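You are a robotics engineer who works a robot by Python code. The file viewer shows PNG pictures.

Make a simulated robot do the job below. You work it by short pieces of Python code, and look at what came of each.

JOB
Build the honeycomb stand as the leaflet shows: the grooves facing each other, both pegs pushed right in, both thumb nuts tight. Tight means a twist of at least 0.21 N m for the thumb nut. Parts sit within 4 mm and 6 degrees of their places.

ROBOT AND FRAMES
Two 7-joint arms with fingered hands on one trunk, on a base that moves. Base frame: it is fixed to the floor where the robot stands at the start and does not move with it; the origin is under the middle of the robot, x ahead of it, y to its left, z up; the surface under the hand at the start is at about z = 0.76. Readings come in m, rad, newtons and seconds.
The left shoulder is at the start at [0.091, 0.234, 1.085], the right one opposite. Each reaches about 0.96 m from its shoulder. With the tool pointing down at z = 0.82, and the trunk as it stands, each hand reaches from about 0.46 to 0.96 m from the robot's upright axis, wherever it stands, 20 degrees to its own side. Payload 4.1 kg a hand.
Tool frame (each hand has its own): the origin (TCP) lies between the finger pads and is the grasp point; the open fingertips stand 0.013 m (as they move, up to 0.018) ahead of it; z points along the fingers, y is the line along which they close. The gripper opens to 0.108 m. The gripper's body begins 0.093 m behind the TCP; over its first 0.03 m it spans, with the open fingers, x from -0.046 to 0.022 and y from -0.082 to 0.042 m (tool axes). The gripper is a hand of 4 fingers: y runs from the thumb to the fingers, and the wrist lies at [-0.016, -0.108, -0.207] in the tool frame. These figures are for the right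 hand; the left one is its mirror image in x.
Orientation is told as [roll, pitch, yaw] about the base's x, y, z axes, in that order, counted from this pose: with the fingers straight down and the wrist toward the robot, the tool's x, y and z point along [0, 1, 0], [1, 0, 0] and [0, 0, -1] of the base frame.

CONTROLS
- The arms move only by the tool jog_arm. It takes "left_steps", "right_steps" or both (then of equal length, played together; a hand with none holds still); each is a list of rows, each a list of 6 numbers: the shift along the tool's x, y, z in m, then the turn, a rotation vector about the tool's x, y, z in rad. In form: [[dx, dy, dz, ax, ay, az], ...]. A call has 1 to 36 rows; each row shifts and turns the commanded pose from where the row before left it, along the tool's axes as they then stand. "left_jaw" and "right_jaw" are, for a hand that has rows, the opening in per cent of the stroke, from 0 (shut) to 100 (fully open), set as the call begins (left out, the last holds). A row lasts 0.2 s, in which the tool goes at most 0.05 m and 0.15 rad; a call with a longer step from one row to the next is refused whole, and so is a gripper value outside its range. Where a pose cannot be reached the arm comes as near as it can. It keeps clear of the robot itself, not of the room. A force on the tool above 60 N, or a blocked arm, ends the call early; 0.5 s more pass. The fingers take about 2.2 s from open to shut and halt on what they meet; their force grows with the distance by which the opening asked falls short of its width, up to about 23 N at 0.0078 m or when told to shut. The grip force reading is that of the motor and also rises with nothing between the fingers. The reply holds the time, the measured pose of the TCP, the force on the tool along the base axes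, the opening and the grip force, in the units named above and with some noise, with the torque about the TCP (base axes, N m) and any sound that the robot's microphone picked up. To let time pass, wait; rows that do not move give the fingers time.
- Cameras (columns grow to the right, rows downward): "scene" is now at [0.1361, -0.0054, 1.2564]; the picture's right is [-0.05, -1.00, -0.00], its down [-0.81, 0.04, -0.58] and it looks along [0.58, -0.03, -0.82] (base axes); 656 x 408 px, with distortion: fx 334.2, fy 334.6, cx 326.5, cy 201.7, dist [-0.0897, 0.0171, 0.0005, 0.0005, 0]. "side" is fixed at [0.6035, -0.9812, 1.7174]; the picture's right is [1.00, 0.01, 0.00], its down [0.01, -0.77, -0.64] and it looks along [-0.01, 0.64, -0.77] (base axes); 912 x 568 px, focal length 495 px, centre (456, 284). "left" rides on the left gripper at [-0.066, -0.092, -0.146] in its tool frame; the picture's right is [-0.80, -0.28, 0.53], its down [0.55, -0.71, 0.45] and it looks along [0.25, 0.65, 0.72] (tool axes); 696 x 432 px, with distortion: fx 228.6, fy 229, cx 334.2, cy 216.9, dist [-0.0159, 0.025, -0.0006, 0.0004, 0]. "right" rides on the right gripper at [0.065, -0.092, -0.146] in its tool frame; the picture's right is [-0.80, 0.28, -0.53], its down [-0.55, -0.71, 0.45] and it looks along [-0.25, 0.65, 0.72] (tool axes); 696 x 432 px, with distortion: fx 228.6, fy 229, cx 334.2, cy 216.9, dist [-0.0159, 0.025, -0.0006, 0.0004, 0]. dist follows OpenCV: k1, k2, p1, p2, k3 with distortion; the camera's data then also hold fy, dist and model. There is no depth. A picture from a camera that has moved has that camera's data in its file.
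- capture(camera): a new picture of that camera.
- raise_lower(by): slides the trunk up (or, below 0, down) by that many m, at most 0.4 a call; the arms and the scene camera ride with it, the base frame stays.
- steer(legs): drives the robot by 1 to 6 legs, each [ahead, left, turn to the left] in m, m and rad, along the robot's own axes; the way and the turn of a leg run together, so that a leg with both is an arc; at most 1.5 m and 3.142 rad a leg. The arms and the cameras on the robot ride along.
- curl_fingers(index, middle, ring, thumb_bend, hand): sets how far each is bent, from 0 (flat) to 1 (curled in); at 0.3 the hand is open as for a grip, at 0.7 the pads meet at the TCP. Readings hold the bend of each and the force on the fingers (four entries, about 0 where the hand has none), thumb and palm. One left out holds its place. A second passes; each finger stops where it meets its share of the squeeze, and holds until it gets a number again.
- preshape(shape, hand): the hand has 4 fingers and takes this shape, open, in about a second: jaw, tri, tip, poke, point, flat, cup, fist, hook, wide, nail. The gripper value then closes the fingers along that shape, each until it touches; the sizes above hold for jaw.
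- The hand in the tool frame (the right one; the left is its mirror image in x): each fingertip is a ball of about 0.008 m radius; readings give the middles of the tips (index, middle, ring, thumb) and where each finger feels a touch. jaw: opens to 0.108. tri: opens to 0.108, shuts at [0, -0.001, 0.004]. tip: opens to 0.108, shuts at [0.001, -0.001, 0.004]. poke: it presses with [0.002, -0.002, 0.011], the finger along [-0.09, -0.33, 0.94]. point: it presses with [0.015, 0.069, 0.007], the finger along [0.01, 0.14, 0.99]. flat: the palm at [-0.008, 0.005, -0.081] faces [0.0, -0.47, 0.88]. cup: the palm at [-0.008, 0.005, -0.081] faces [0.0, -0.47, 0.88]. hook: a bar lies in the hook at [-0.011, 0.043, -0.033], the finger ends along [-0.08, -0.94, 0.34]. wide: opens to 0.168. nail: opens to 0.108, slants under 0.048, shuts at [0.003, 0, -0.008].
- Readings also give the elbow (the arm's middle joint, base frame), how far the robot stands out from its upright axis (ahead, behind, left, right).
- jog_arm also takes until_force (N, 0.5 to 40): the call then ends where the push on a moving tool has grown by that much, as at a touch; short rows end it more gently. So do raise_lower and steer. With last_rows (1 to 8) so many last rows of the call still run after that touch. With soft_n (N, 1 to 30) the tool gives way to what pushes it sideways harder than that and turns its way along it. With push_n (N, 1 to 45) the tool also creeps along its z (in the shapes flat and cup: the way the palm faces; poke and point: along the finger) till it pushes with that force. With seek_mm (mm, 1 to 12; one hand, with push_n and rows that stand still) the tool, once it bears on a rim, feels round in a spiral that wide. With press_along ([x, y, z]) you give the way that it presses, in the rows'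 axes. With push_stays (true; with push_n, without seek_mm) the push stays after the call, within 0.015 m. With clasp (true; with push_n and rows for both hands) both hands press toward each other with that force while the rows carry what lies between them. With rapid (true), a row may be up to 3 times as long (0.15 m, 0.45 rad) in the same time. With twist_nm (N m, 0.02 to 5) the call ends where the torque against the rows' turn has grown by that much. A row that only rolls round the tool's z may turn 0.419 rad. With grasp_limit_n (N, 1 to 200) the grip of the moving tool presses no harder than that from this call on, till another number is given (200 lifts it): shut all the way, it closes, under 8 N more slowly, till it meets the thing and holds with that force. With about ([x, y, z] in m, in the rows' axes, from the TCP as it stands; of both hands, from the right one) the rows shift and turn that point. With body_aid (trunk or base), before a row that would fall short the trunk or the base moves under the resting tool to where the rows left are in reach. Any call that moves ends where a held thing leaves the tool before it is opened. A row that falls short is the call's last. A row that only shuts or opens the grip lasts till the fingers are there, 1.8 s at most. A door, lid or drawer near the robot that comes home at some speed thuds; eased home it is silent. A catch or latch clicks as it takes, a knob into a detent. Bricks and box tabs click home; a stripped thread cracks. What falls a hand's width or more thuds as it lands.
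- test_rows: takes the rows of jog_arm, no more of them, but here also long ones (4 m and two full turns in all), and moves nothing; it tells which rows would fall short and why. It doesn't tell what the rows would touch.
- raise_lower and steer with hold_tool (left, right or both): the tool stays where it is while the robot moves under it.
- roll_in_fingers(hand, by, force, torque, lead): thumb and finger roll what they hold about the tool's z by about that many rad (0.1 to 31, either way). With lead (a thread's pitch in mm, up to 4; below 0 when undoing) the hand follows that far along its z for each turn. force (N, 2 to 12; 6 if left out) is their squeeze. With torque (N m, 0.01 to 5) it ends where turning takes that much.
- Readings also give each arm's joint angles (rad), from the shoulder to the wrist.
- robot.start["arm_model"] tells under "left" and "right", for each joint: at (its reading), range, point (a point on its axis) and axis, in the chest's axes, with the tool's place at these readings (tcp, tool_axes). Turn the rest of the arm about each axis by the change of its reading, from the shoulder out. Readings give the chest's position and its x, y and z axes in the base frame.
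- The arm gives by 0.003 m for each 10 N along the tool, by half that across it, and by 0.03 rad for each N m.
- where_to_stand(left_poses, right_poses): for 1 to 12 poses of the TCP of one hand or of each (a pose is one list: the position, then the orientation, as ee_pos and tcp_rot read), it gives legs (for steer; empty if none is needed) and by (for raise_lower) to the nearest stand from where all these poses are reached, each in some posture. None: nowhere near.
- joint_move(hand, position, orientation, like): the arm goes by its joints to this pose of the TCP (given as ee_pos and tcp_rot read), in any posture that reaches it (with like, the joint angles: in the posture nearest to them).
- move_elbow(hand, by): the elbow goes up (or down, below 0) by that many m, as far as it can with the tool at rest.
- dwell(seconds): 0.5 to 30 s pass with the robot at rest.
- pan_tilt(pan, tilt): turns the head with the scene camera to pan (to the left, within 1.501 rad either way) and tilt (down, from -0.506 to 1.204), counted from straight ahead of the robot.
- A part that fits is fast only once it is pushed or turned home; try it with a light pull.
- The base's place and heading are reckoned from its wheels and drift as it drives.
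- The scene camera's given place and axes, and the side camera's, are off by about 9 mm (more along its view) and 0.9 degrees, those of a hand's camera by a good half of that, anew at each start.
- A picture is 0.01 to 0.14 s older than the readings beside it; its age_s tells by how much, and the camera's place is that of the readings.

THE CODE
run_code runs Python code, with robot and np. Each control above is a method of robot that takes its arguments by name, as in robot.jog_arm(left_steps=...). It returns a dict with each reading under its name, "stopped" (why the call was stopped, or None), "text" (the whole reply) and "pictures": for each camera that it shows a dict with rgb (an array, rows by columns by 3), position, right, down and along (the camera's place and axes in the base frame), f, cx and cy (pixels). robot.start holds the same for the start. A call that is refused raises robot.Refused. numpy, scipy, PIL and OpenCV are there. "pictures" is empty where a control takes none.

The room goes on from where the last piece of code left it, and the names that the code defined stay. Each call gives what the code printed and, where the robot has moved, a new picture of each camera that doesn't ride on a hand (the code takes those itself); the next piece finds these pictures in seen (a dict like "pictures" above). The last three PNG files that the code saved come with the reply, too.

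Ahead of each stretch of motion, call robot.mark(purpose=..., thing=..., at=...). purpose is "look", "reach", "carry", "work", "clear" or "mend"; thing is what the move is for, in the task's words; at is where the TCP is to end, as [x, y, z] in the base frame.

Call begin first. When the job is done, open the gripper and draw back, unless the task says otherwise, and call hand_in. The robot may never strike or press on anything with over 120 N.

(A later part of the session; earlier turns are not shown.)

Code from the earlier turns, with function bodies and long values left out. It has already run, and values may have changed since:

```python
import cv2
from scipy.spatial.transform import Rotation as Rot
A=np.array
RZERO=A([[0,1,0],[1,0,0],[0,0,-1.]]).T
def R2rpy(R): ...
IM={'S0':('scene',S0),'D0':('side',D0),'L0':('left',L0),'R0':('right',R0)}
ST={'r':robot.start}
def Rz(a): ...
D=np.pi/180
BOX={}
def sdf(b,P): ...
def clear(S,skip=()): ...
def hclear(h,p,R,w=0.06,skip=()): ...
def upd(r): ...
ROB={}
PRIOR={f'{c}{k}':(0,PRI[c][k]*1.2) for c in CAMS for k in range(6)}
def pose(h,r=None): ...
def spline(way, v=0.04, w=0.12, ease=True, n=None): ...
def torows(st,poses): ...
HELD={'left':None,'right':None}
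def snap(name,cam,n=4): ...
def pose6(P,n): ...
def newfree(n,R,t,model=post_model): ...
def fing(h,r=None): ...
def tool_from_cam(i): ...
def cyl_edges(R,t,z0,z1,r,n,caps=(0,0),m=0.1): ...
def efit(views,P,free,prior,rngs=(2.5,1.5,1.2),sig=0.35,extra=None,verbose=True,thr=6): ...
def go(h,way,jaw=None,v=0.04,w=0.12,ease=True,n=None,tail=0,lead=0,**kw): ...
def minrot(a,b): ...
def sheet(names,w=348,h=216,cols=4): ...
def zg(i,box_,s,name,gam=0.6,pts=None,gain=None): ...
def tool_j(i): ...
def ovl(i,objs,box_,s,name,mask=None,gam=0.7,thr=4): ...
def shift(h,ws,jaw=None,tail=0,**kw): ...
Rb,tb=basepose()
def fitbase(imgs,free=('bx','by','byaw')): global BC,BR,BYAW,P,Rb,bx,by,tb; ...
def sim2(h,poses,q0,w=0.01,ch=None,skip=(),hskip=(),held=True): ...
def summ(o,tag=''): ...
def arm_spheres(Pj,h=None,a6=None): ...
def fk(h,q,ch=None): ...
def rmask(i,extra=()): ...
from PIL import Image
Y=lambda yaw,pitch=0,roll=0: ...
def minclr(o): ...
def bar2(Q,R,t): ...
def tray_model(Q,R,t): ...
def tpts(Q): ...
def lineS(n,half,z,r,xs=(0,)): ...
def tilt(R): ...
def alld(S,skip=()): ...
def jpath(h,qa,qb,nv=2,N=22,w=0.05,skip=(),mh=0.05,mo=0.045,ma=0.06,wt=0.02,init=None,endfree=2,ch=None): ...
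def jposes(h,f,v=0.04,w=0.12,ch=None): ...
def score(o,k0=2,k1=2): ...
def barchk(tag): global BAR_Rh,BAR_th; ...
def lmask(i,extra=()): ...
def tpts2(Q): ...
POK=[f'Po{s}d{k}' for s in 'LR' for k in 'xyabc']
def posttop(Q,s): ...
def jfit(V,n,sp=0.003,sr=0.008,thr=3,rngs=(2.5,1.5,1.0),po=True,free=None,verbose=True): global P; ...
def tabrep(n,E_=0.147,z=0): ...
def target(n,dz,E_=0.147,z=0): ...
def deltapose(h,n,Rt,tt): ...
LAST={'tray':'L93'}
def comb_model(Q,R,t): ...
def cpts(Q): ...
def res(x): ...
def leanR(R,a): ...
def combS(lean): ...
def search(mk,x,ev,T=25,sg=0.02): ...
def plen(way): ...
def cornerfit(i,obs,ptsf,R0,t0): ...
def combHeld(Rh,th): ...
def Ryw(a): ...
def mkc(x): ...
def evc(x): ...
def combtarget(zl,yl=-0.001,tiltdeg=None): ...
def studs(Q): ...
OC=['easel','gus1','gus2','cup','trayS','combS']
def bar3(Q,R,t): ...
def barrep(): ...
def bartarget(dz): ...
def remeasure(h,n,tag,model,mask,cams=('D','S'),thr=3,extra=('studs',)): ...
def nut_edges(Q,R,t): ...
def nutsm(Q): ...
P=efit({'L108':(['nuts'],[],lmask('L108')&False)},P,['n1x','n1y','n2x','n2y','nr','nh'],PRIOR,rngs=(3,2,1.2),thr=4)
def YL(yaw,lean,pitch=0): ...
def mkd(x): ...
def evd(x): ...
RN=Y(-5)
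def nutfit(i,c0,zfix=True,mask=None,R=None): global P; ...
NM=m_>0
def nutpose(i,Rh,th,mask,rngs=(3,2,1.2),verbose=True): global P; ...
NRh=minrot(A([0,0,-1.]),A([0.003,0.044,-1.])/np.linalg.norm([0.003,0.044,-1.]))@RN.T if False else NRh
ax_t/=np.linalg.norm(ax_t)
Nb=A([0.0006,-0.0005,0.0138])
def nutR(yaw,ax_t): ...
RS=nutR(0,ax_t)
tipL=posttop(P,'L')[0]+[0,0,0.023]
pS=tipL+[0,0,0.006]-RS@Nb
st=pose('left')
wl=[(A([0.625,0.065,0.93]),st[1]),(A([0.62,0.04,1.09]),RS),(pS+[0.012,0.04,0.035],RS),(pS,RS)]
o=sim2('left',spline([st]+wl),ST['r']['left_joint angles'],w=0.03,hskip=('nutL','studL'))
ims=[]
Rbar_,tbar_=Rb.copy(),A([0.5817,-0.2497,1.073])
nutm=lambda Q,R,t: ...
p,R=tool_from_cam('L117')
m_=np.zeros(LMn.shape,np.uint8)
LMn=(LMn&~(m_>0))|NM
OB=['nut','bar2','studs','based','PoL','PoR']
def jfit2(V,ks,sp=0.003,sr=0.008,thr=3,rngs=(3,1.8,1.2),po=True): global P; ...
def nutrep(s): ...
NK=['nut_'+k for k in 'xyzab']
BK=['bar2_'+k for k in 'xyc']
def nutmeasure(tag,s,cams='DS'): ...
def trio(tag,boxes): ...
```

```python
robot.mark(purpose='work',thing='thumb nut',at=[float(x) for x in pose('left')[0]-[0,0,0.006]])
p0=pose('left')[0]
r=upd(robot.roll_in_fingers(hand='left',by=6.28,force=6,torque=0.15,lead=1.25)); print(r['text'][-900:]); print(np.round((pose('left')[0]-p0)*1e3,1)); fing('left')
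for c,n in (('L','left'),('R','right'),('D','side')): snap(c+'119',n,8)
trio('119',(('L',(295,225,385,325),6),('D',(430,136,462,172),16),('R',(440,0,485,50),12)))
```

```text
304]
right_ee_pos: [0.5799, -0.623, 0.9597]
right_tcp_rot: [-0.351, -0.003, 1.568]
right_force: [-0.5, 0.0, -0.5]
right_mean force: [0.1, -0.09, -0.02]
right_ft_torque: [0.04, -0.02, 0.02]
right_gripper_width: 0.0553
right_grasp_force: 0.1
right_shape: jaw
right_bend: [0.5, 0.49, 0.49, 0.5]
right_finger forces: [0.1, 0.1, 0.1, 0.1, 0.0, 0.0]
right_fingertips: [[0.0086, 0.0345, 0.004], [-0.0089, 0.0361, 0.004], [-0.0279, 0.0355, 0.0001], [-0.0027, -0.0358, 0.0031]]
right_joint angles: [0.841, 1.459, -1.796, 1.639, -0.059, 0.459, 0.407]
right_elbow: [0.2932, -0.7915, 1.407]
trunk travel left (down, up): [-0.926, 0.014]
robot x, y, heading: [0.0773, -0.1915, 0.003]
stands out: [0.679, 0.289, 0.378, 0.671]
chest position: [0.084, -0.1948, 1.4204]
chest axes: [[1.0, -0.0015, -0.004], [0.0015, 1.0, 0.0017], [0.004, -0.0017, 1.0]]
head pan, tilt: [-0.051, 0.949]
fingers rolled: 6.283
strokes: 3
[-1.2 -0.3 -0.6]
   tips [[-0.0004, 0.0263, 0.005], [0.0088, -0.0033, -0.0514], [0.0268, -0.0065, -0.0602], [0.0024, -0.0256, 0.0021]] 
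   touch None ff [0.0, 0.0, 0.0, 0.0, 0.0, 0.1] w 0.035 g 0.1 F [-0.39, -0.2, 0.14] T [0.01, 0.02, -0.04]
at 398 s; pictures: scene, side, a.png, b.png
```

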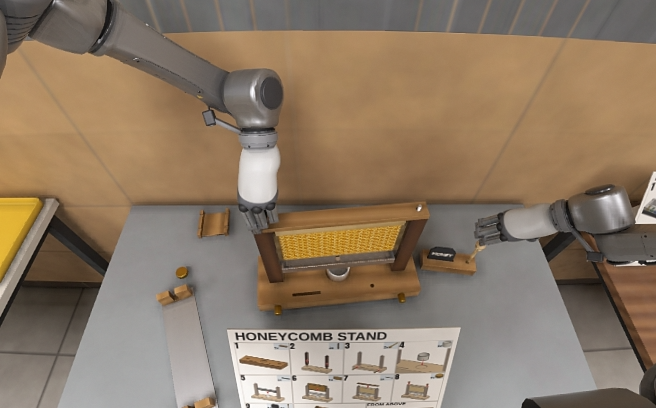

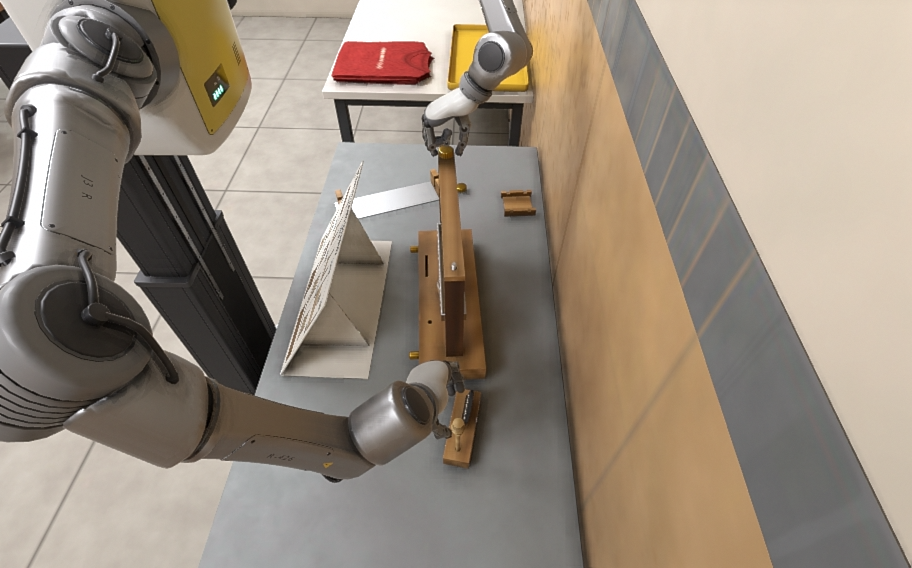

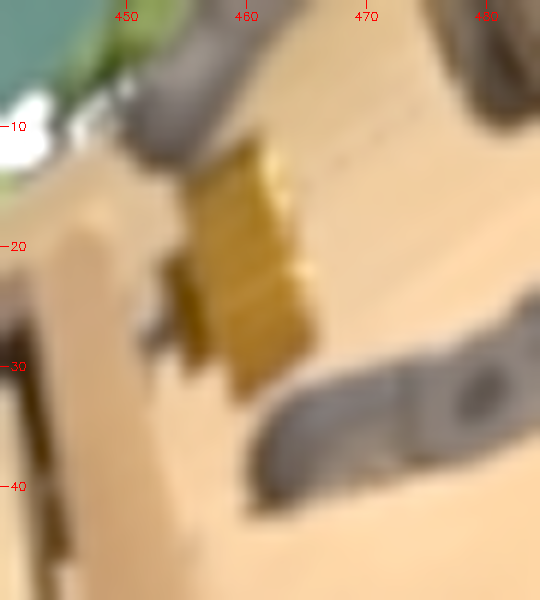

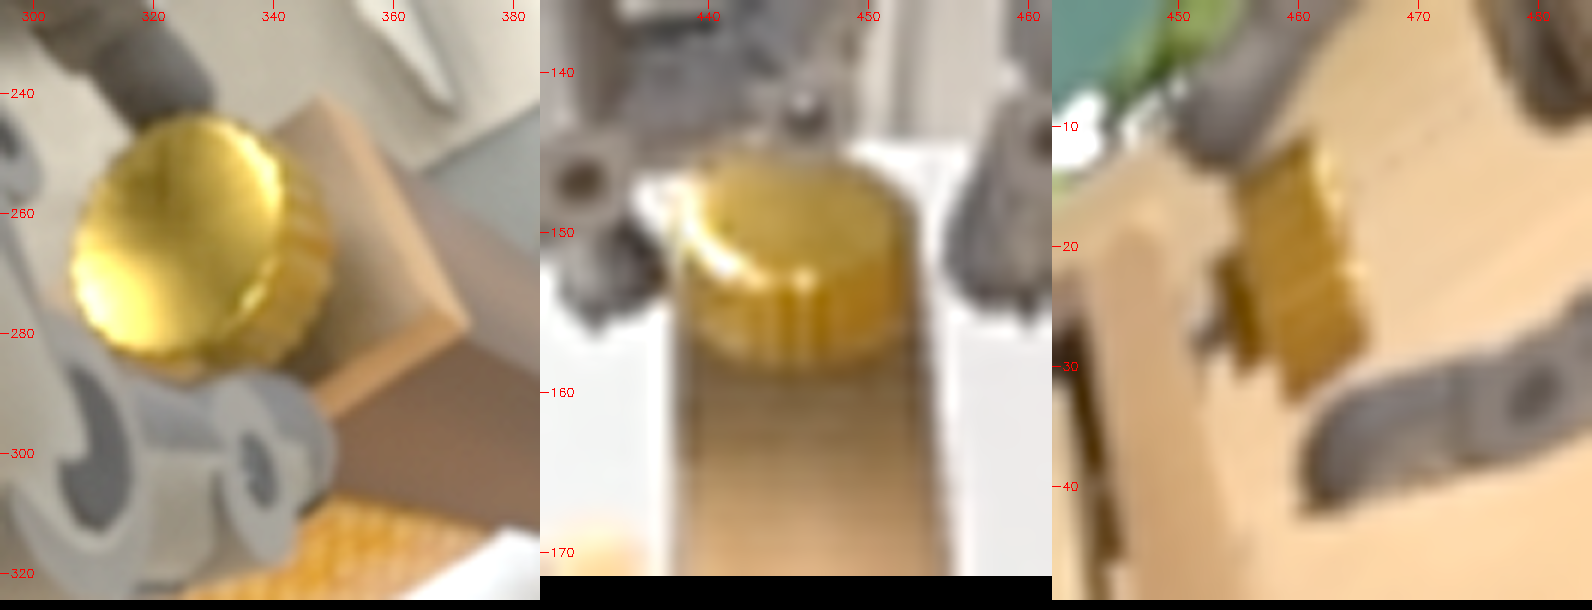

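```python
r=ST['r']; print(r['text'][:900]); print({k:r[k] for k in r if k not in('text','pictures') and not k.startswith(('left_','right_'))})
q=A(r['left_joint angles']); p,R,Pj,_=fk('left',q); S=arm_spheres(Pj); print('arm',clear(S),'wall',(sdf(BOX['wall'],S[:,:3])-S[:,3]).min(), 'hand',hclear('left',p,R,0.035,('nutL','studL','barS','postL')))
# simulate turning about tool z both ways
p,R=pose('left')
for sg in (-1,1):
    ps=[(p,R@Rz(sg*0.2*k)) for k in range(1,22)]; o=sim2('left',ps,q,w=0.035,hskip=('nutL','studL','barS','postL','combS'),held=False)
    for k in range(1,21,2): print(sg*round(0.2*(k+1),1),np.round(o[k][0],2),o[k][1],o[k][2],o[k][3])
```

```text
time: 397.8
left_ee_pos: [0.5717, -0.0887, 1.0917]
left_tcp_rot: [-0.009, 0.052, -3.131]
left_force: [-0.4, -0.8, 0.6]
left_mean force: [-0.39, -0.2, 0.14]
left_ft_torque: [0.01, 0.02, -0.04]
left_gripper_width: 0.035
left_grasp_force: 0.1
left_shape: tip
left_bend: [0.56, 0.93, 0.95, 0.57]
left_finger forces: [0.0, 0.0, 0.0, 0.0, 0.0, 0.1]
left_fingertips: [[-0.0004, 0.0263, 0.005], [0.0088, -0.0033, -0.0514], [0.0268, -0.0065, -0.0602], [0.0024, -0.0256, 0.0021]]
left_joint angles: [1.785, 0.611, -2.285, 1.546, -0.564, 1.131, 0.606]
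left_elbow: [0.5378, 0.1103, 1.5304]
right_ee_pos: [0.5799, -0.623, 0.9597]
right_tcp_rot: [-0.351, -0.003, 1.568]
right_force: [-0.5, 0.0, -0.5]
right_mean force: [0.1, -0.09, -0.02]
right_ft_torque: [0.04, -0.02, 0.02]
right_gripper_width: 0.0553
right_grasp_force: 0.1
right_shape: jaw
right_bend: [0.5, 0.49, 0.49, 0.5]
right_finger forces: [0.1, 0.1, 0.1
{'stopped': None, 'time': 397.8, 'trunk travel left (down, up)': [-0.926, 0.014], 'robot x, y, heading': [0.0773, -0.1915, 0.003], 'stands out': [0.679, 0.289, 0.378, 0.671], 'chest position': [0.084, -0.1948, 1.4204], 'chest axes': [[1.0, -0.0015, -0.004], [0.0015, 1.0, 0.0017], [0.004, -0.0017, 1.0]], 'head pan, tilt': [-0.051, 0.949], 'fingers rolled': 6.283, 'strokes': 3}
arm (0.107, 'wall') wall 0.10685054549118268 hand (0.03, 'combS')
-0.4 [ 1.68  0.74 -2.17  1.59 -0.55  1.02  0.9 ] True (0.115, 'wall') (0.158, 'wall')
-0.8 [ 1.66  0.85 -2.18  1.7  -0.48  0.78  1.13] True (0.144, 'wall') (0.17, 'wall')
-1.2 [ 1.63  0.95 -2.18  1.83 -0.47  0.49  1.4 ] True (0.181, 'wall') (0.176, 'trayS')
-1.6 [ 1.65  1.01 -2.23  1.96 -0.53  0.17  1.74] True (0.185, 'nutL') (0.176, 'trayS')
-2.0 [ 1.74  0.98 -2.4   2.13 -0.36 -0.25  1.91] True (0.184, 'nutL') (0.177, 'trayS')
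-2.4 [ 1.57  1.02 -2.22  2.32  0.05 -0.72  1.74] True (0.181, 'nutL') (0.177, 'trayS')
-2.8 [ 1.52  0.94 -2.15  2.41  0.17 -1.12  2.01] True (0.181, 'nutL') (0.174, 'easel')
-3.2 [ 1.49  0.83 -2.06  2.44  0.39 -1.46  2.32] True (0.184, 'nutL') (0.172, 'easel')
-3.6 [ 1.42  0.73 -1.89  2.41  0.66 -1.74  2.59] True (0.184, 'nutL') (0.174, 'easel')
-4.0 [ 1.36  0.65 -1.72  2.33  0.95 -1.94  2.89] True (0.182, 'nutL') (0.177, 'trayS')
0.4 [ 1.75  0.55 -2.17  1.49 -0.81  1.31  0.46] True (0.101, 'wall') (0.145, 'wall')
0.8 [ 1.8   0.47 -2.17  1.52 -0.98  1.37  0.25] True (0.119, 'wall') (0.143, 'wall')
1.2 [ 1.85  0.42 -2.18  1.6  -1.16  1.37  0.07] True (0.151, 'wall') (0.158, 'wall')
1.6 [ 1.9   0.39 -2.17  1.72 -1.38  1.33 -0.09] True (0.179, 'barS') (0.171, 'easel')
2.0 [ 1.93  0.38 -2.18  1.85 -1.62  1.28 -0.22] True (0.182, 'nutL') (0.177, 'trayS')
2.4 [ 1.95  0.41 -2.18  2.   -1.9   1.24 -0.34] True (0.182, 'nutL') (0.177, 'trayS')
2.8 [ 1.95  0.47 -2.18  2.13 -2.2   1.19 -0.51] True (0.184, 'nutL') (0.173, 'easel')
3.2 [ 1.92  0.59 -2.18  2.23 -2.48  1.09 -0.76] True (0.183, 'nutL') (0.172, 'easel')
3.6 [ 1.8   0.82 -2.08  2.25 -2.63  0.89 -1.25] True (0.181, 'nutL') (0.175, 'easel')
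4.0 [ 1.69  0.98 -1.98  2.15 -2.5   0.55 -1.89] True (0.182, 'nutL') (0.177, 'trayS')
at 398 s; pictures: none, as the robot has not moved
```

```python
def nutin(i,z,mask,x0=(0,0)):
    global P
    p,R=tool_from_cam(i); ks=newfree('nutT',np.eye(3),p+R@A([x0[0],x0[1],z]),lambda Q,R,t:(cyl_edges(R,t,0,Q['nh'],Q['nr'],3,caps=(32,32),m=0.3),[]))
    for k in range(6): P[f'j{i}_{k}']=0.
    rb=ROB.pop(i)
    try:
        for ks_ in (ks[:2],ks[:3]):
            P=efit({i:(['nutT'],[],mask)},P,ks_,PRIOR,rngs=(3,2,1.2),thr=3,verbose=False); t=pose6(P,'nutT')[1]; print(i,'disc base in tool',np.round(R.T@(t-p)*1e3,1),'world',np.round(t,4))
    finally: ROB[i]=rb
nutin('L118',0.0095,NM); nutin('L119',0.0103,NM)
for i in ('L108','L114'):
    pass
# re-fit the table pictures with a raised disc
P['nz']=0.7635; rb=ROB.pop('L108'); Q=efit({'L108':(['nuts'],[],lmask('L108')&False)},P,['n1x','n1y','n2x','n2y','nr','nh'],PRIOR,rngs=(3,2,1.2),thr=4); ROB['L108']=rb
for i in ('L118','L119'): print(ROB[i]['left_fingertips'][0],ROB[i]['left_fingertips'][3],ROB[i].get('left_touch'))
```

```text
L118 disc base in tool [-0.9 -3.5  9.3] world [ 0.5684 -0.089   1.083 ]
L118 disc base in tool [ 0.3 -0.2 14. ] world [ 0.5719 -0.0877  1.0785]
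L119 disc base in tool [ 0.3 -0.3 10.3] world [ 0.5746 -0.0881  1.0818]
L119 disc base in tool [ 1.3  1.7 13.1] world [ 0.5728 -0.0892  1.0789]
{'L108': (54, 0.11)}
n1x=0.6121(0.2) n1y=0.0516(0.1) n2x=0.6030(0.2) n2y=0.1846(0.3) nr=0.0158(0.1) nh=0.0118(0.4)
[0.0002, 0.0191, 0.0049] [0.0009, -0.0231, 0.0031] [[0.0006, 0.0144, 0.0039], None, None, [-0.0004, -0.0168, 0.0032]]
[-0.0004, 0.0263, 0.005] [0.0024, -0.0256, 0.0021] None
at 398 s; pictures: none, as the robot has not moved
```

```python
p,R=pose('left'); yw=ST['r']['left_tcp_rot'][2]/D; Rg=Y(yw); pg=p+R@A([0.0011,0.0012,0])+[0,0,0.0025]
r=upd(robot.jog_arm(left_steps=torows((p,R),[(pg,Rg)]),grasp_limit_n=200))
p0=pose('left')[0]; print(p0,r['left_tcp_rot'],r['left_force'])
r=upd(robot.roll_in_fingers(hand='left',by=31,force=8,torque=0.30,lead=1.25))
print({k:r[k] for k in r if k not in('text','pictures') and not k.startswith(('left_','right_','chest','head','stands','trunk'))}); print(np.round((pose('left')[0]-p0)*1e3,1),r['left_tcp_rot'],r['left_joint angles']); fing('left'); print(r['text'][-300:])
for c,n in (('L','left'),('R','right'),('D','side'),('S','scene')): snap(c+'120',n,8)
trio('120',(('L',(295,225,385,325),6),('D',(430,136,462,172),16),('R',(440,0,485,50),12)))
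```

```text
[ 0.5708 -0.0887  1.0954] [0.004, 0.004, -3.131] [0.3, 0.4, -0.7]
{'stopped': None, 'time': 474.2, 'robot x, y, heading': [0.0773, -0.1915, 0.003], 'fingers rolled': 17.802, 'strokes': 6}
[ 0.3 -0.2  1. ] [-0.013, -0.014, -2.108] [2.049, 0.503, -2.55, 1.724, -2.684, -0.712, -2.344]
   tips [[0.0, 0.0492, 0.0041], [0.0088, -0.0033, -0.0514], [0.0262, -0.0082, -0.0603], [0.0059, -0.049, 0.0029]] 
   touch None ff [0.0, 0.0, 0.0, 0.0, 0.0, 0.0] w 0.0832 g 0.0 F [0.16, -0.33, -0.39] T [0.03, 0.01, -0.01]
 up): [-0.927, 0.013]
robot x, y, heading: [0.0773, -0.1915, 0.003]
stands out: [0.64, 0.289, 0.307, 0.671]
chest position: [0.0845, -0.1951, 1.4203]
chest axes: [[1.0, -0.0015, -0.0039], [0.0015, 1.0, 0.0018], [0.0039, -0.0018, 1.0]]
head pan, tilt: [-0.051, 0.949]
fingers rolled: 17.802
strokes: 6
at 474 s; pictures: scene, side, a.png, b.png
```

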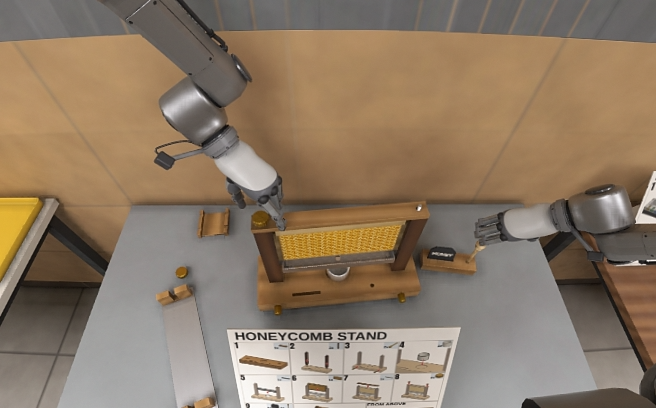

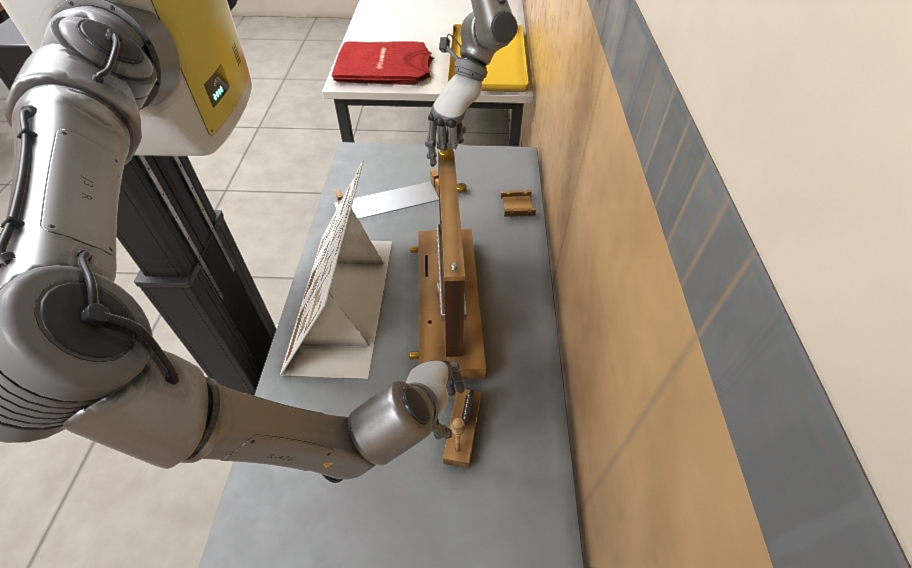

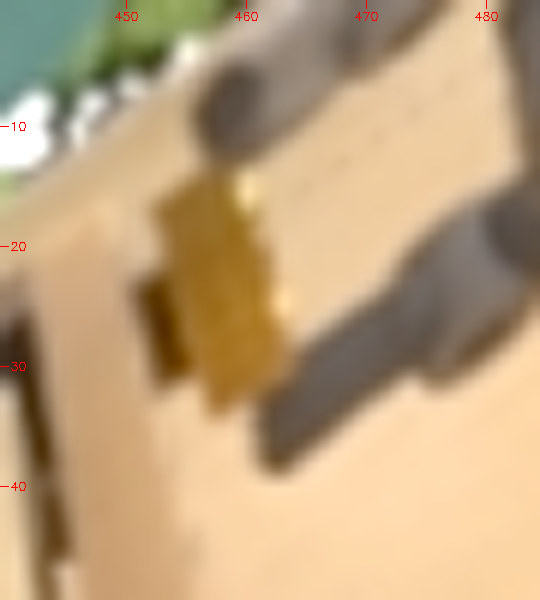

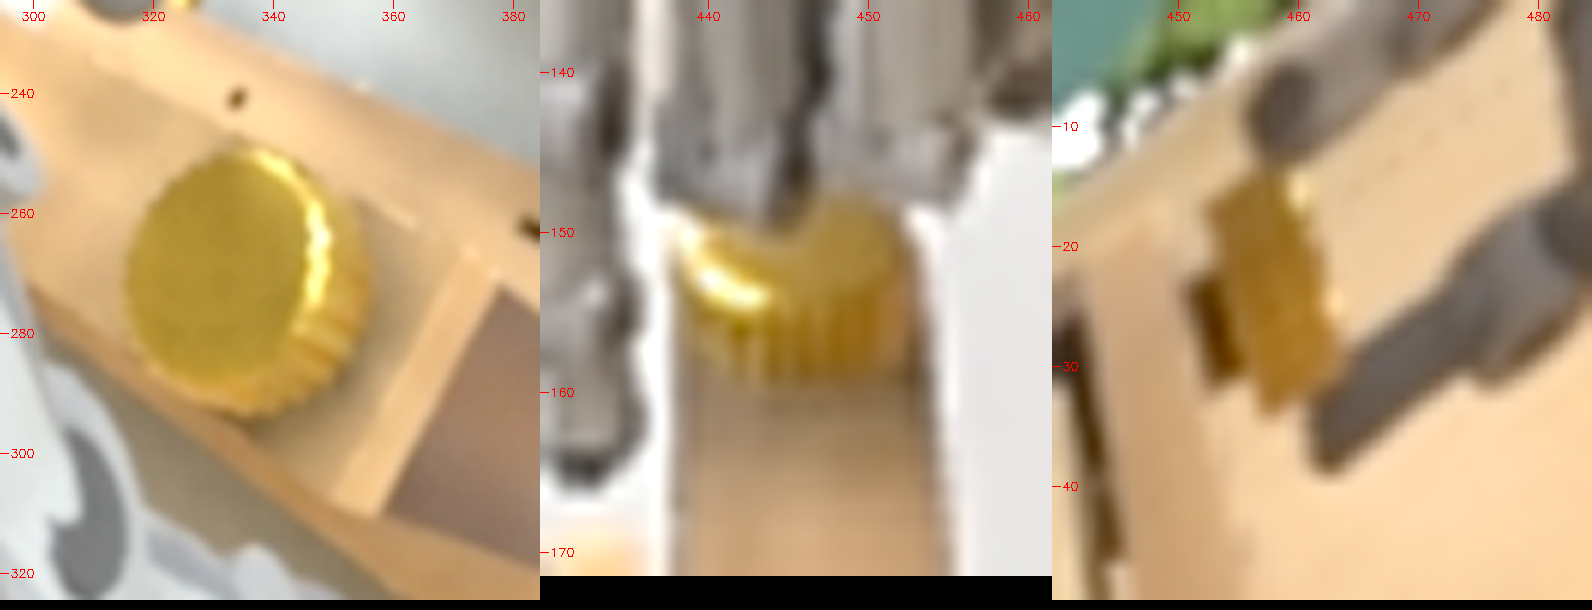

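```python
r=ST['r']; print(r['text'][:700]); print(r.get('sound'))
q=A(r['left_joint angles']); p,R,Pj,_=fk('left',q); S=arm_spheres(Pj); print('arm',clear(S))
print('base shift',fitbase(['D120'])-fitbase(['D113']))
p,R=pose('left')
for sg in (-1,1):
    ps=[(p,R@Rz(sg*0.15*k)) for k in range(1,16)]; o=sim2('left',ps,q,w=0.035,hskip=('nutL','studL','barS','postL','combS'),held=False)
    for k in range(1,15,2): print(sg*round(0.15*(k+1),2),np.round(o[k][0],2),o[k][1],o[k][2],o[k][3])
ims=[]
for i in ('R113','R118','R119','R120'):
    zg(i,(440,8,472,44),12,'a.png',gam=0.7); ims.append(np.array(Image.open('a.png')))
Image.fromarray(np.hstack(ims)).save('b.png')
Image.fromarray(cv2.resize(IM['L120'][1]['rgb'],None,fx=2,fy=2,interpolation=cv2.INTER_CUBIC)).save('a.png')
```

```text
time: 474.2
left_ee_pos: [0.5711, -0.0889, 1.0964]
left_tcp_rot: [-0.013, -0.014, -2.108]
left_force: [-0.3, -0.5, 0.1]
left_mean force: [0.16, -0.33, -0.39]
left_ft_torque: [0.03, 0.01, -0.01]
left_gripper_width: 0.0832
left_grasp_force: 0.0
left_shape: tip
left_bend: [0.39, 0.93, 0.95, 0.38]
left_finger forces: [0.0, 0.0, 0.0, 0.0, 0.0, 0.0]
left_fingertips: [[0.0, 0.0492, 0.0041], [0.0088, -0.0033, -0.0514], [0.0262, -0.0082, -0.0603], [0.0059, -0.049, 0.0029]]
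left_joint angles: [2.049, 0.503, -2.55, 1.724, -2.684, -0.712, -2.344]
left_elbow: [0.5144, 0.0502, 1.613]
right_ee_pos: [0.5799, -0.623, 0.9597]
right_tcp_rot: [-0.351, -0.003, 1.568]
right_force: [-0.2, 0.4, -0.2]
right_mean for
None
arm (0.143, 'wall')
{'D120': (379, 0.16)}
bx=0.5753(0.1) by=-0.2502(0.2) byaw=0.0665(0.4)
{'D113': (396, 0.19)}
bx=0.5753(0.1) by=-0.2502(0.2) byaw=0.0669(0.4)
base shift [ 0.     -0.     -0.0004]
-0.3 [ 2.03  0.59 -2.52  1.8  -2.59 -0.53 -2.23] True (0.157, 'wall') (0.182, 'trayS')
-0.6 [ 2.    0.7  -2.45  1.9  -2.52 -0.28 -2.12] True (0.181, 'wall') (0.181, 'trayS')
-0.9 [ 1.94  0.82 -2.33  1.99 -2.43  0.   -2.03] True (0.189, 'nutL') (0.181, 'trayS')
-1.2 [ 1.78  0.95 -2.1   2.08 -2.35  0.35 -1.99] True (0.187, 'nutL') (0.181, 'trayS')
-1.5 [ 1.63  0.99 -1.88  2.17 -2.4   0.71 -1.77] True (0.186, 'nutL') (0.179, 'easel')
-1.8 [ 1.57  0.94 -1.77  2.21 -2.42  1.02 -1.5 ] True (0.187, 'nutL') (0.176, 'easel')
-2.1 [ 1.53  0.86 -1.71  2.2  -2.37  1.29 -1.26] True (0.188, 'nutL') (0.175, 'easel')
0.3 [ 2.04  0.41 -2.57  1.63 -2.79 -0.88 -2.46] True (0.126, 'wall') (0.156, 'wall')
0.6 [ 2.06  0.32 -2.57  1.59 -2.86 -0.98 -2.61] False (0.12, 'wall') (0.147, 'wall')
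0.9 [ 2.12  0.22 -2.57  1.61 -2.86 -1.01 -2.79] False (0.133, 'wall') (0.145, 'wall')
1.2 [ 2.22  0.09 -2.57  1.69 -2.86 -0.97 -2.97] False (0.165, 'wall') (0.145, 'wall')
1.5 [ 2.36 -0.12 -2.57  1.73 -2.86 -0.94 -3.  ] False (0.204, 'wall') (0.134, 'wall')
1.8 [ 2.47 -0.35 -2.57  1.73 -2.86 -0.91 -3.  ] False (0.184, 'barS') (0.133, 'wall')
2.1 [ 2.5  -0.4  -2.57  1.72 -2.86 -0.9  -3.  ] False (0.183, 'barS') (0.142, 'wall')
at 474 s; pictures: b.png, a.png
```

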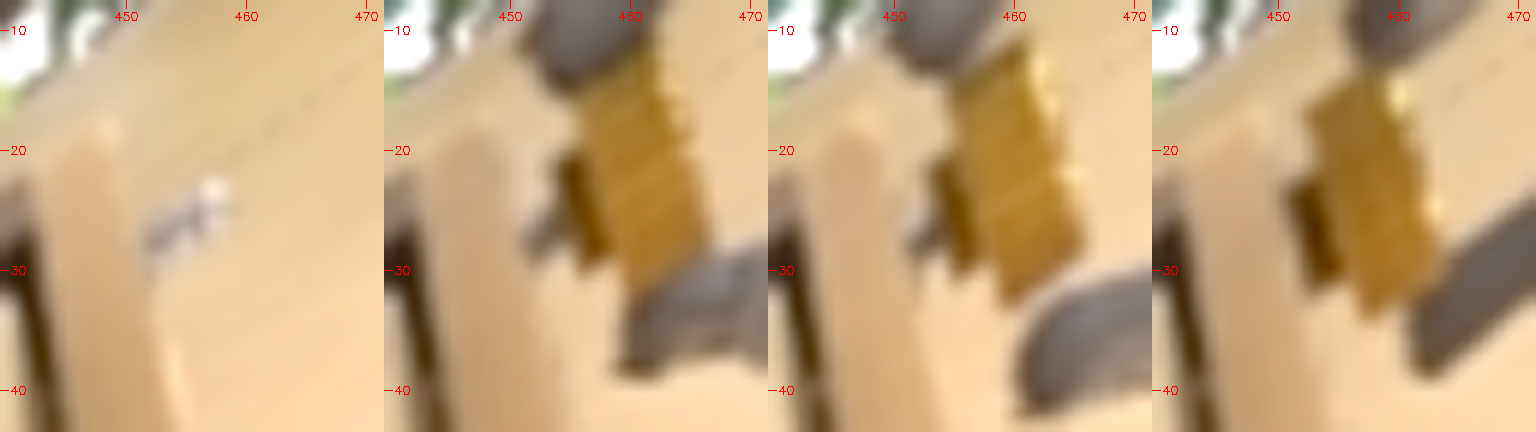

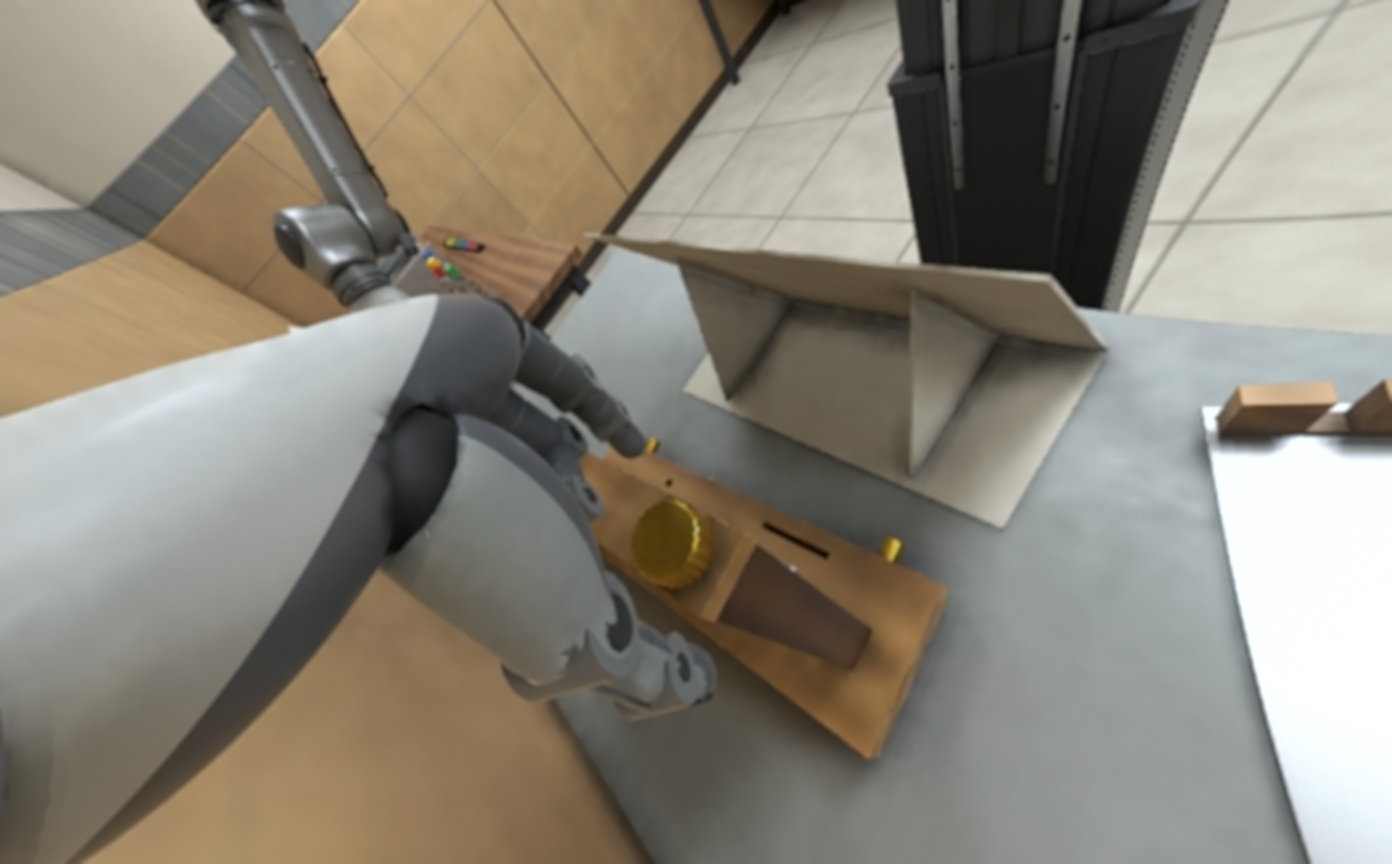

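```python
p,R=pose('left'); q=A(ST['r']['left_joint angles']); STUD=A([0.5712,-0.0884,1.0900])
yaw0=ST['r']['left_tcp_rot'][2]; n=14; a=(40*D-yaw0)/n
poses=[(p,R@Rz(-a*k)) for k in range(1,n+1)]+[(STUD,Y(40))]
o=sim2('left',poses,q,w=0.045,hskip=('nutL','studL','barS','postL','combS'),held=False); summ(o)
rows=[[0,0,0,0,0,-a]]*n+torows(poses[-2],[poses[-1]]); print(np.round(rows[-1],4))
HELD['left']=None
r=upd(robot.jog_arm(left_steps=rows,left_jaw=41)); print(r['stopped'],r['time'],r['left_ee_pos'],r['left_tcp_rot'],r['left_joint angles'],[l for l in r['text'].split('\n') if 'allow' in l]); fing('left')
snap('L121','left',6); nutin('L121',0.0125,NM)
zg('L121',(280,205,400,335),6,'a.png',gam=0.7)
```

```text
15 arm (0.151, 'wall', 0) hand (0.17, 'easel', 9) held (9, None, 0) bad [] marg 0.03 dq 0.25 q [ 1.49  0.66 -1.64  2.03 -2.14  1.7  -0.71] elb [0.54 0.15 1.44]
[ 0.0003  0.0005  0.0064 -0.0175 -0.0077 -0.0001]
None 478.2 [0.5715, -0.0908, 1.0897] [0.001, 0.0, 0.7] [1.419, 0.66, -1.566, 2.042, -2.192, 1.775, -0.74] ["left joints allow a turn about the tool's z of: [3.142, -4.363]"]
   tips [[0.0001, 0.0284, 0.0042], [0.0096, -0.004, -0.0491], [0.0262, -0.0082, -0.0603], [0.0032, -0.0316, 0.0034]] 
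   touch None ff [0.0, 0.1, 0.1, 0.1, 0.1, 0.1] w 0.0453 g 0.1 F [-0.2, 0.1, -0.8] T [0.0, 0.03, 0.0]
L121 disc base in tool [-0.8 -0.9 12.5] world [ 0.5705 -0.0919  1.0779]
L121 disc base in tool [ 1.2  2.  16.5] world [ 0.5715 -0.0885  1.0739]
at 478 s; pictures: scene, side, a.png
```

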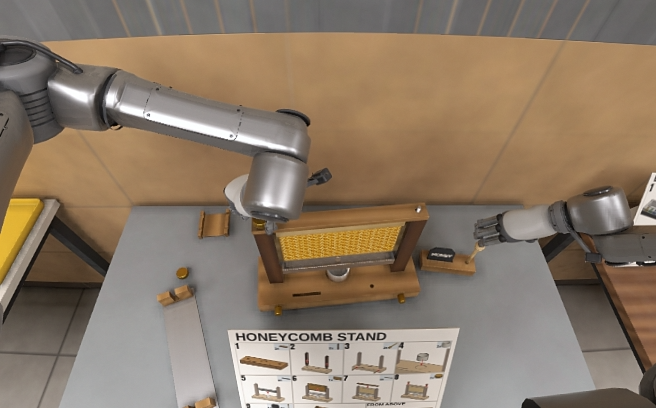

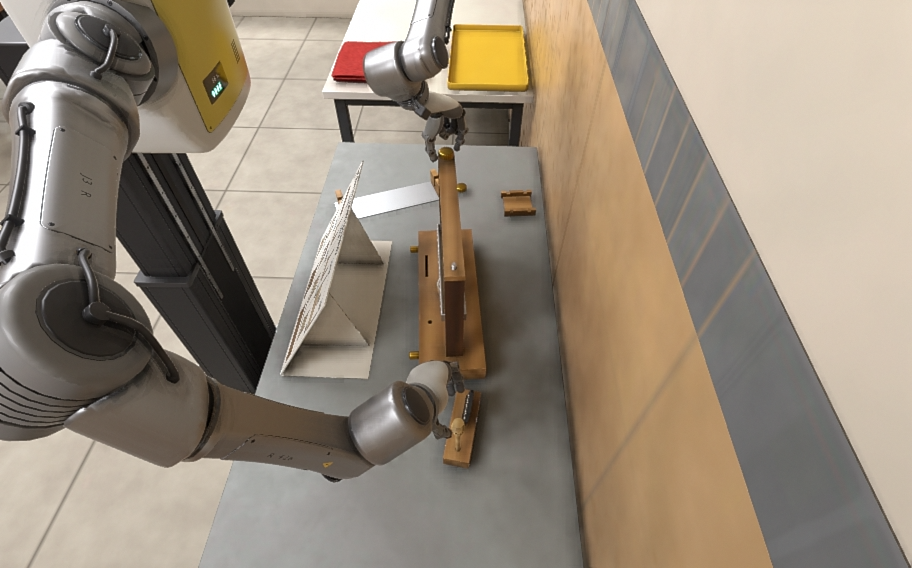

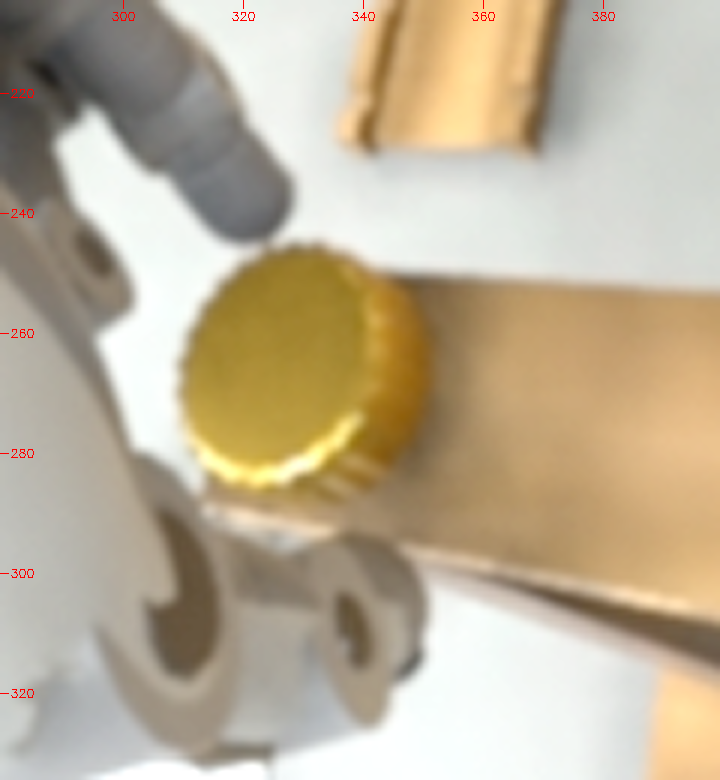

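```python
def pinch(d=(0,0,0),lim=18):
    r=upd(robot.jog_arm(left_steps=[list(d)+[0,0,0]]+[[0]*6]*3,left_jaw=0,grasp_limit_n=lim)); print('pinch t',r['time'],r['stopped']); fing('left'); return r
def drive(ang,step=0.14,tw=0.28):
    n=int(np.ceil(ang/step)); y0=ST['r']['left_tcp_rot'][2]
    r=upd(robot.jog_arm(left_steps=[[0,0,0,0,0,ang/n]]*n,twist_nm=tw))
    print('drive t',r['time'],'stopped',r['stopped'],'turned',round(y0-r['left_tcp_rot'][2],2),r.get('sound',''),r['left_ee_pos'],r['left_joint angles']); fing('left'); return r
pinch((0.0005,0.0015,0.001)); r=drive(2.6)
for c,n in (('L','left'),('R','right'),('D','side')): snap(c+'122',n,8)
trio('122',(('L',(295,225,385,325),6),('D',(430,136,462,172),16),('R',(440,0,485,50),12)))
```

```text
pinch t 479.5 None
   tips [[-0.0013, 0.0199, 0.0039], [0.0088, -0.0038, -0.0529], [0.0265, -0.0082, -0.0613], [0.0013, -0.022, 0.0031]] 
   touch [[-0.0002, 0.0149, 0.0042], None, None, [0.0, -0.0161, 0.0025]] ff [7.2, 0.0, 0.1, 0.0, 7.2, 0.1] w 0.0295 g 18.3 F [0.2, 0.11, 0.42] T [0.01, -0.01, 0.0]
drive t 484.3 stopped stopped in row 19 (left hand): the torque grew by the amount asked; the commanded pose is now the measured one turned 2.55  [0.5704, -0.09, 1.09] [2.0, 0.606, -2.482, 1.806, -2.669, -0.494, -2.22]
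   tips [[-0.0013, 0.0199, 0.0039], [0.0095, -0.0016, -0.0642], [0.0273, -0.0052, -0.0705], [0.0015, -0.022, 0.0028]] 
   touch [[-0.0021, 0.0152, 0.0039], None, None, [0.0007, -0.0148, 0.0023]] ff [17.1, 0.0, 0.0, 0.0, 16.4, 0.1] w 0.0254 g 18.5 F [-0.2, 0.0, -0.4] T [-0.03, 0.02, 0.18]
at 484 s; pictures: scene, side, a.png, b.png
```

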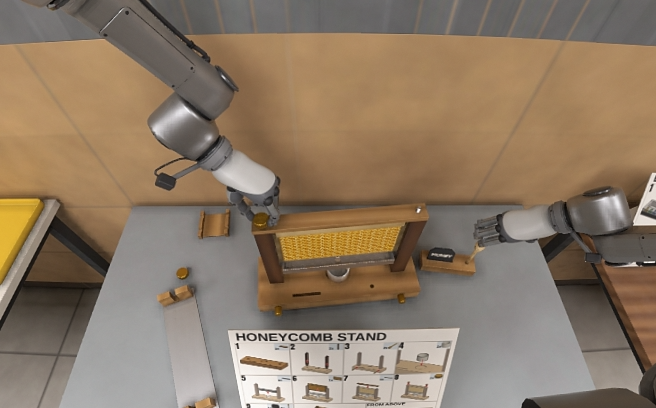

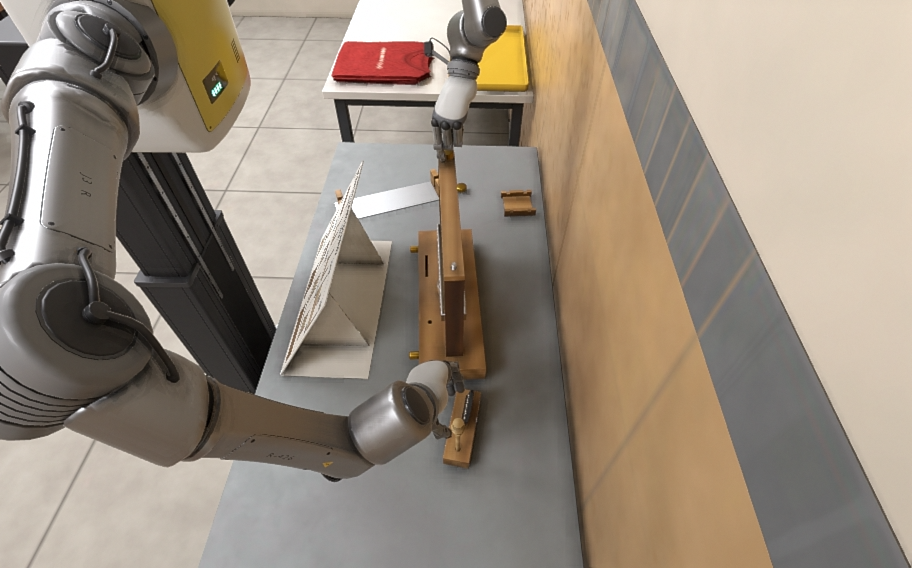

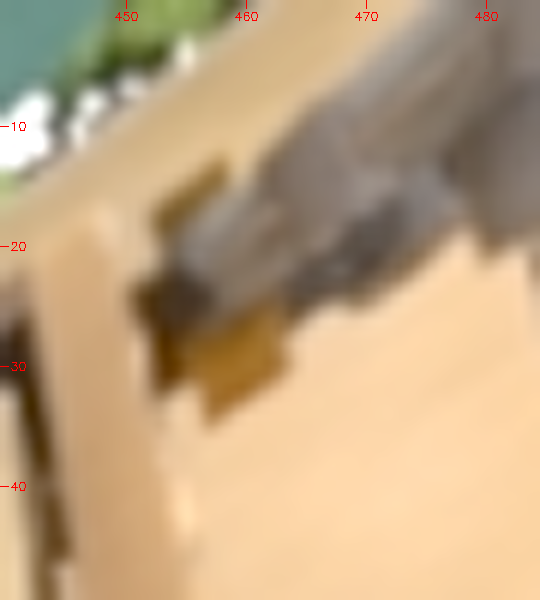

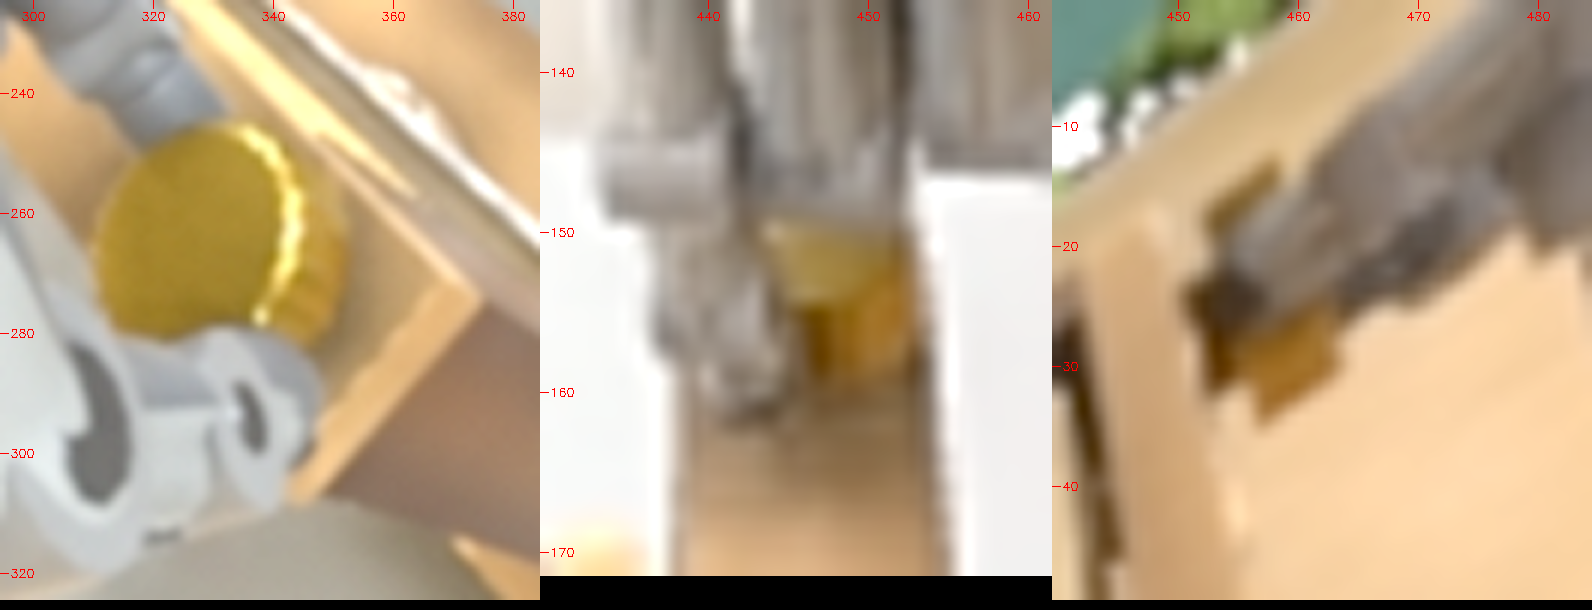

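```python
def tq(n=8):
    T=[robot.capture(camera='left').get('left_ft_torque') for _ in range(n)]
    return None if T[0] is None else (np.round(np.mean(T,0),3),np.round(np.std(T,0),3))
print('before',tq())
y0=ST['r']['left_tcp_rot'][2]
r=upd(robot.jog_arm(left_steps=[[0,0,0,0,0,0.025]]*6,twist_nm=0.16)); print(r['stopped'],r.get('sound',''),round(y0-r['left_tcp_rot'][2],3)); fing('left'); print('after',tq())
```

```text
before None
None  0.15
   tips [[-0.0013, 0.0199, 0.0039], [0.0095, -0.0016, -0.0642], [0.0273, -0.0052, -0.0705], [0.0015, -0.022, 0.0028]] 
   touch [[-0.0011, 0.0163, 0.0045], None, None, [0.0022, -0.0149, 0.0032]] ff [18.8, 0.1, 0.0, 0.0, 19.1, 0.0] w 0.0254 g 18.3 F [-0.1, -0.2, -0.2] T [-0.02, 0.01, 0.39]
after None
at 487 s; pictures: scene, side
```

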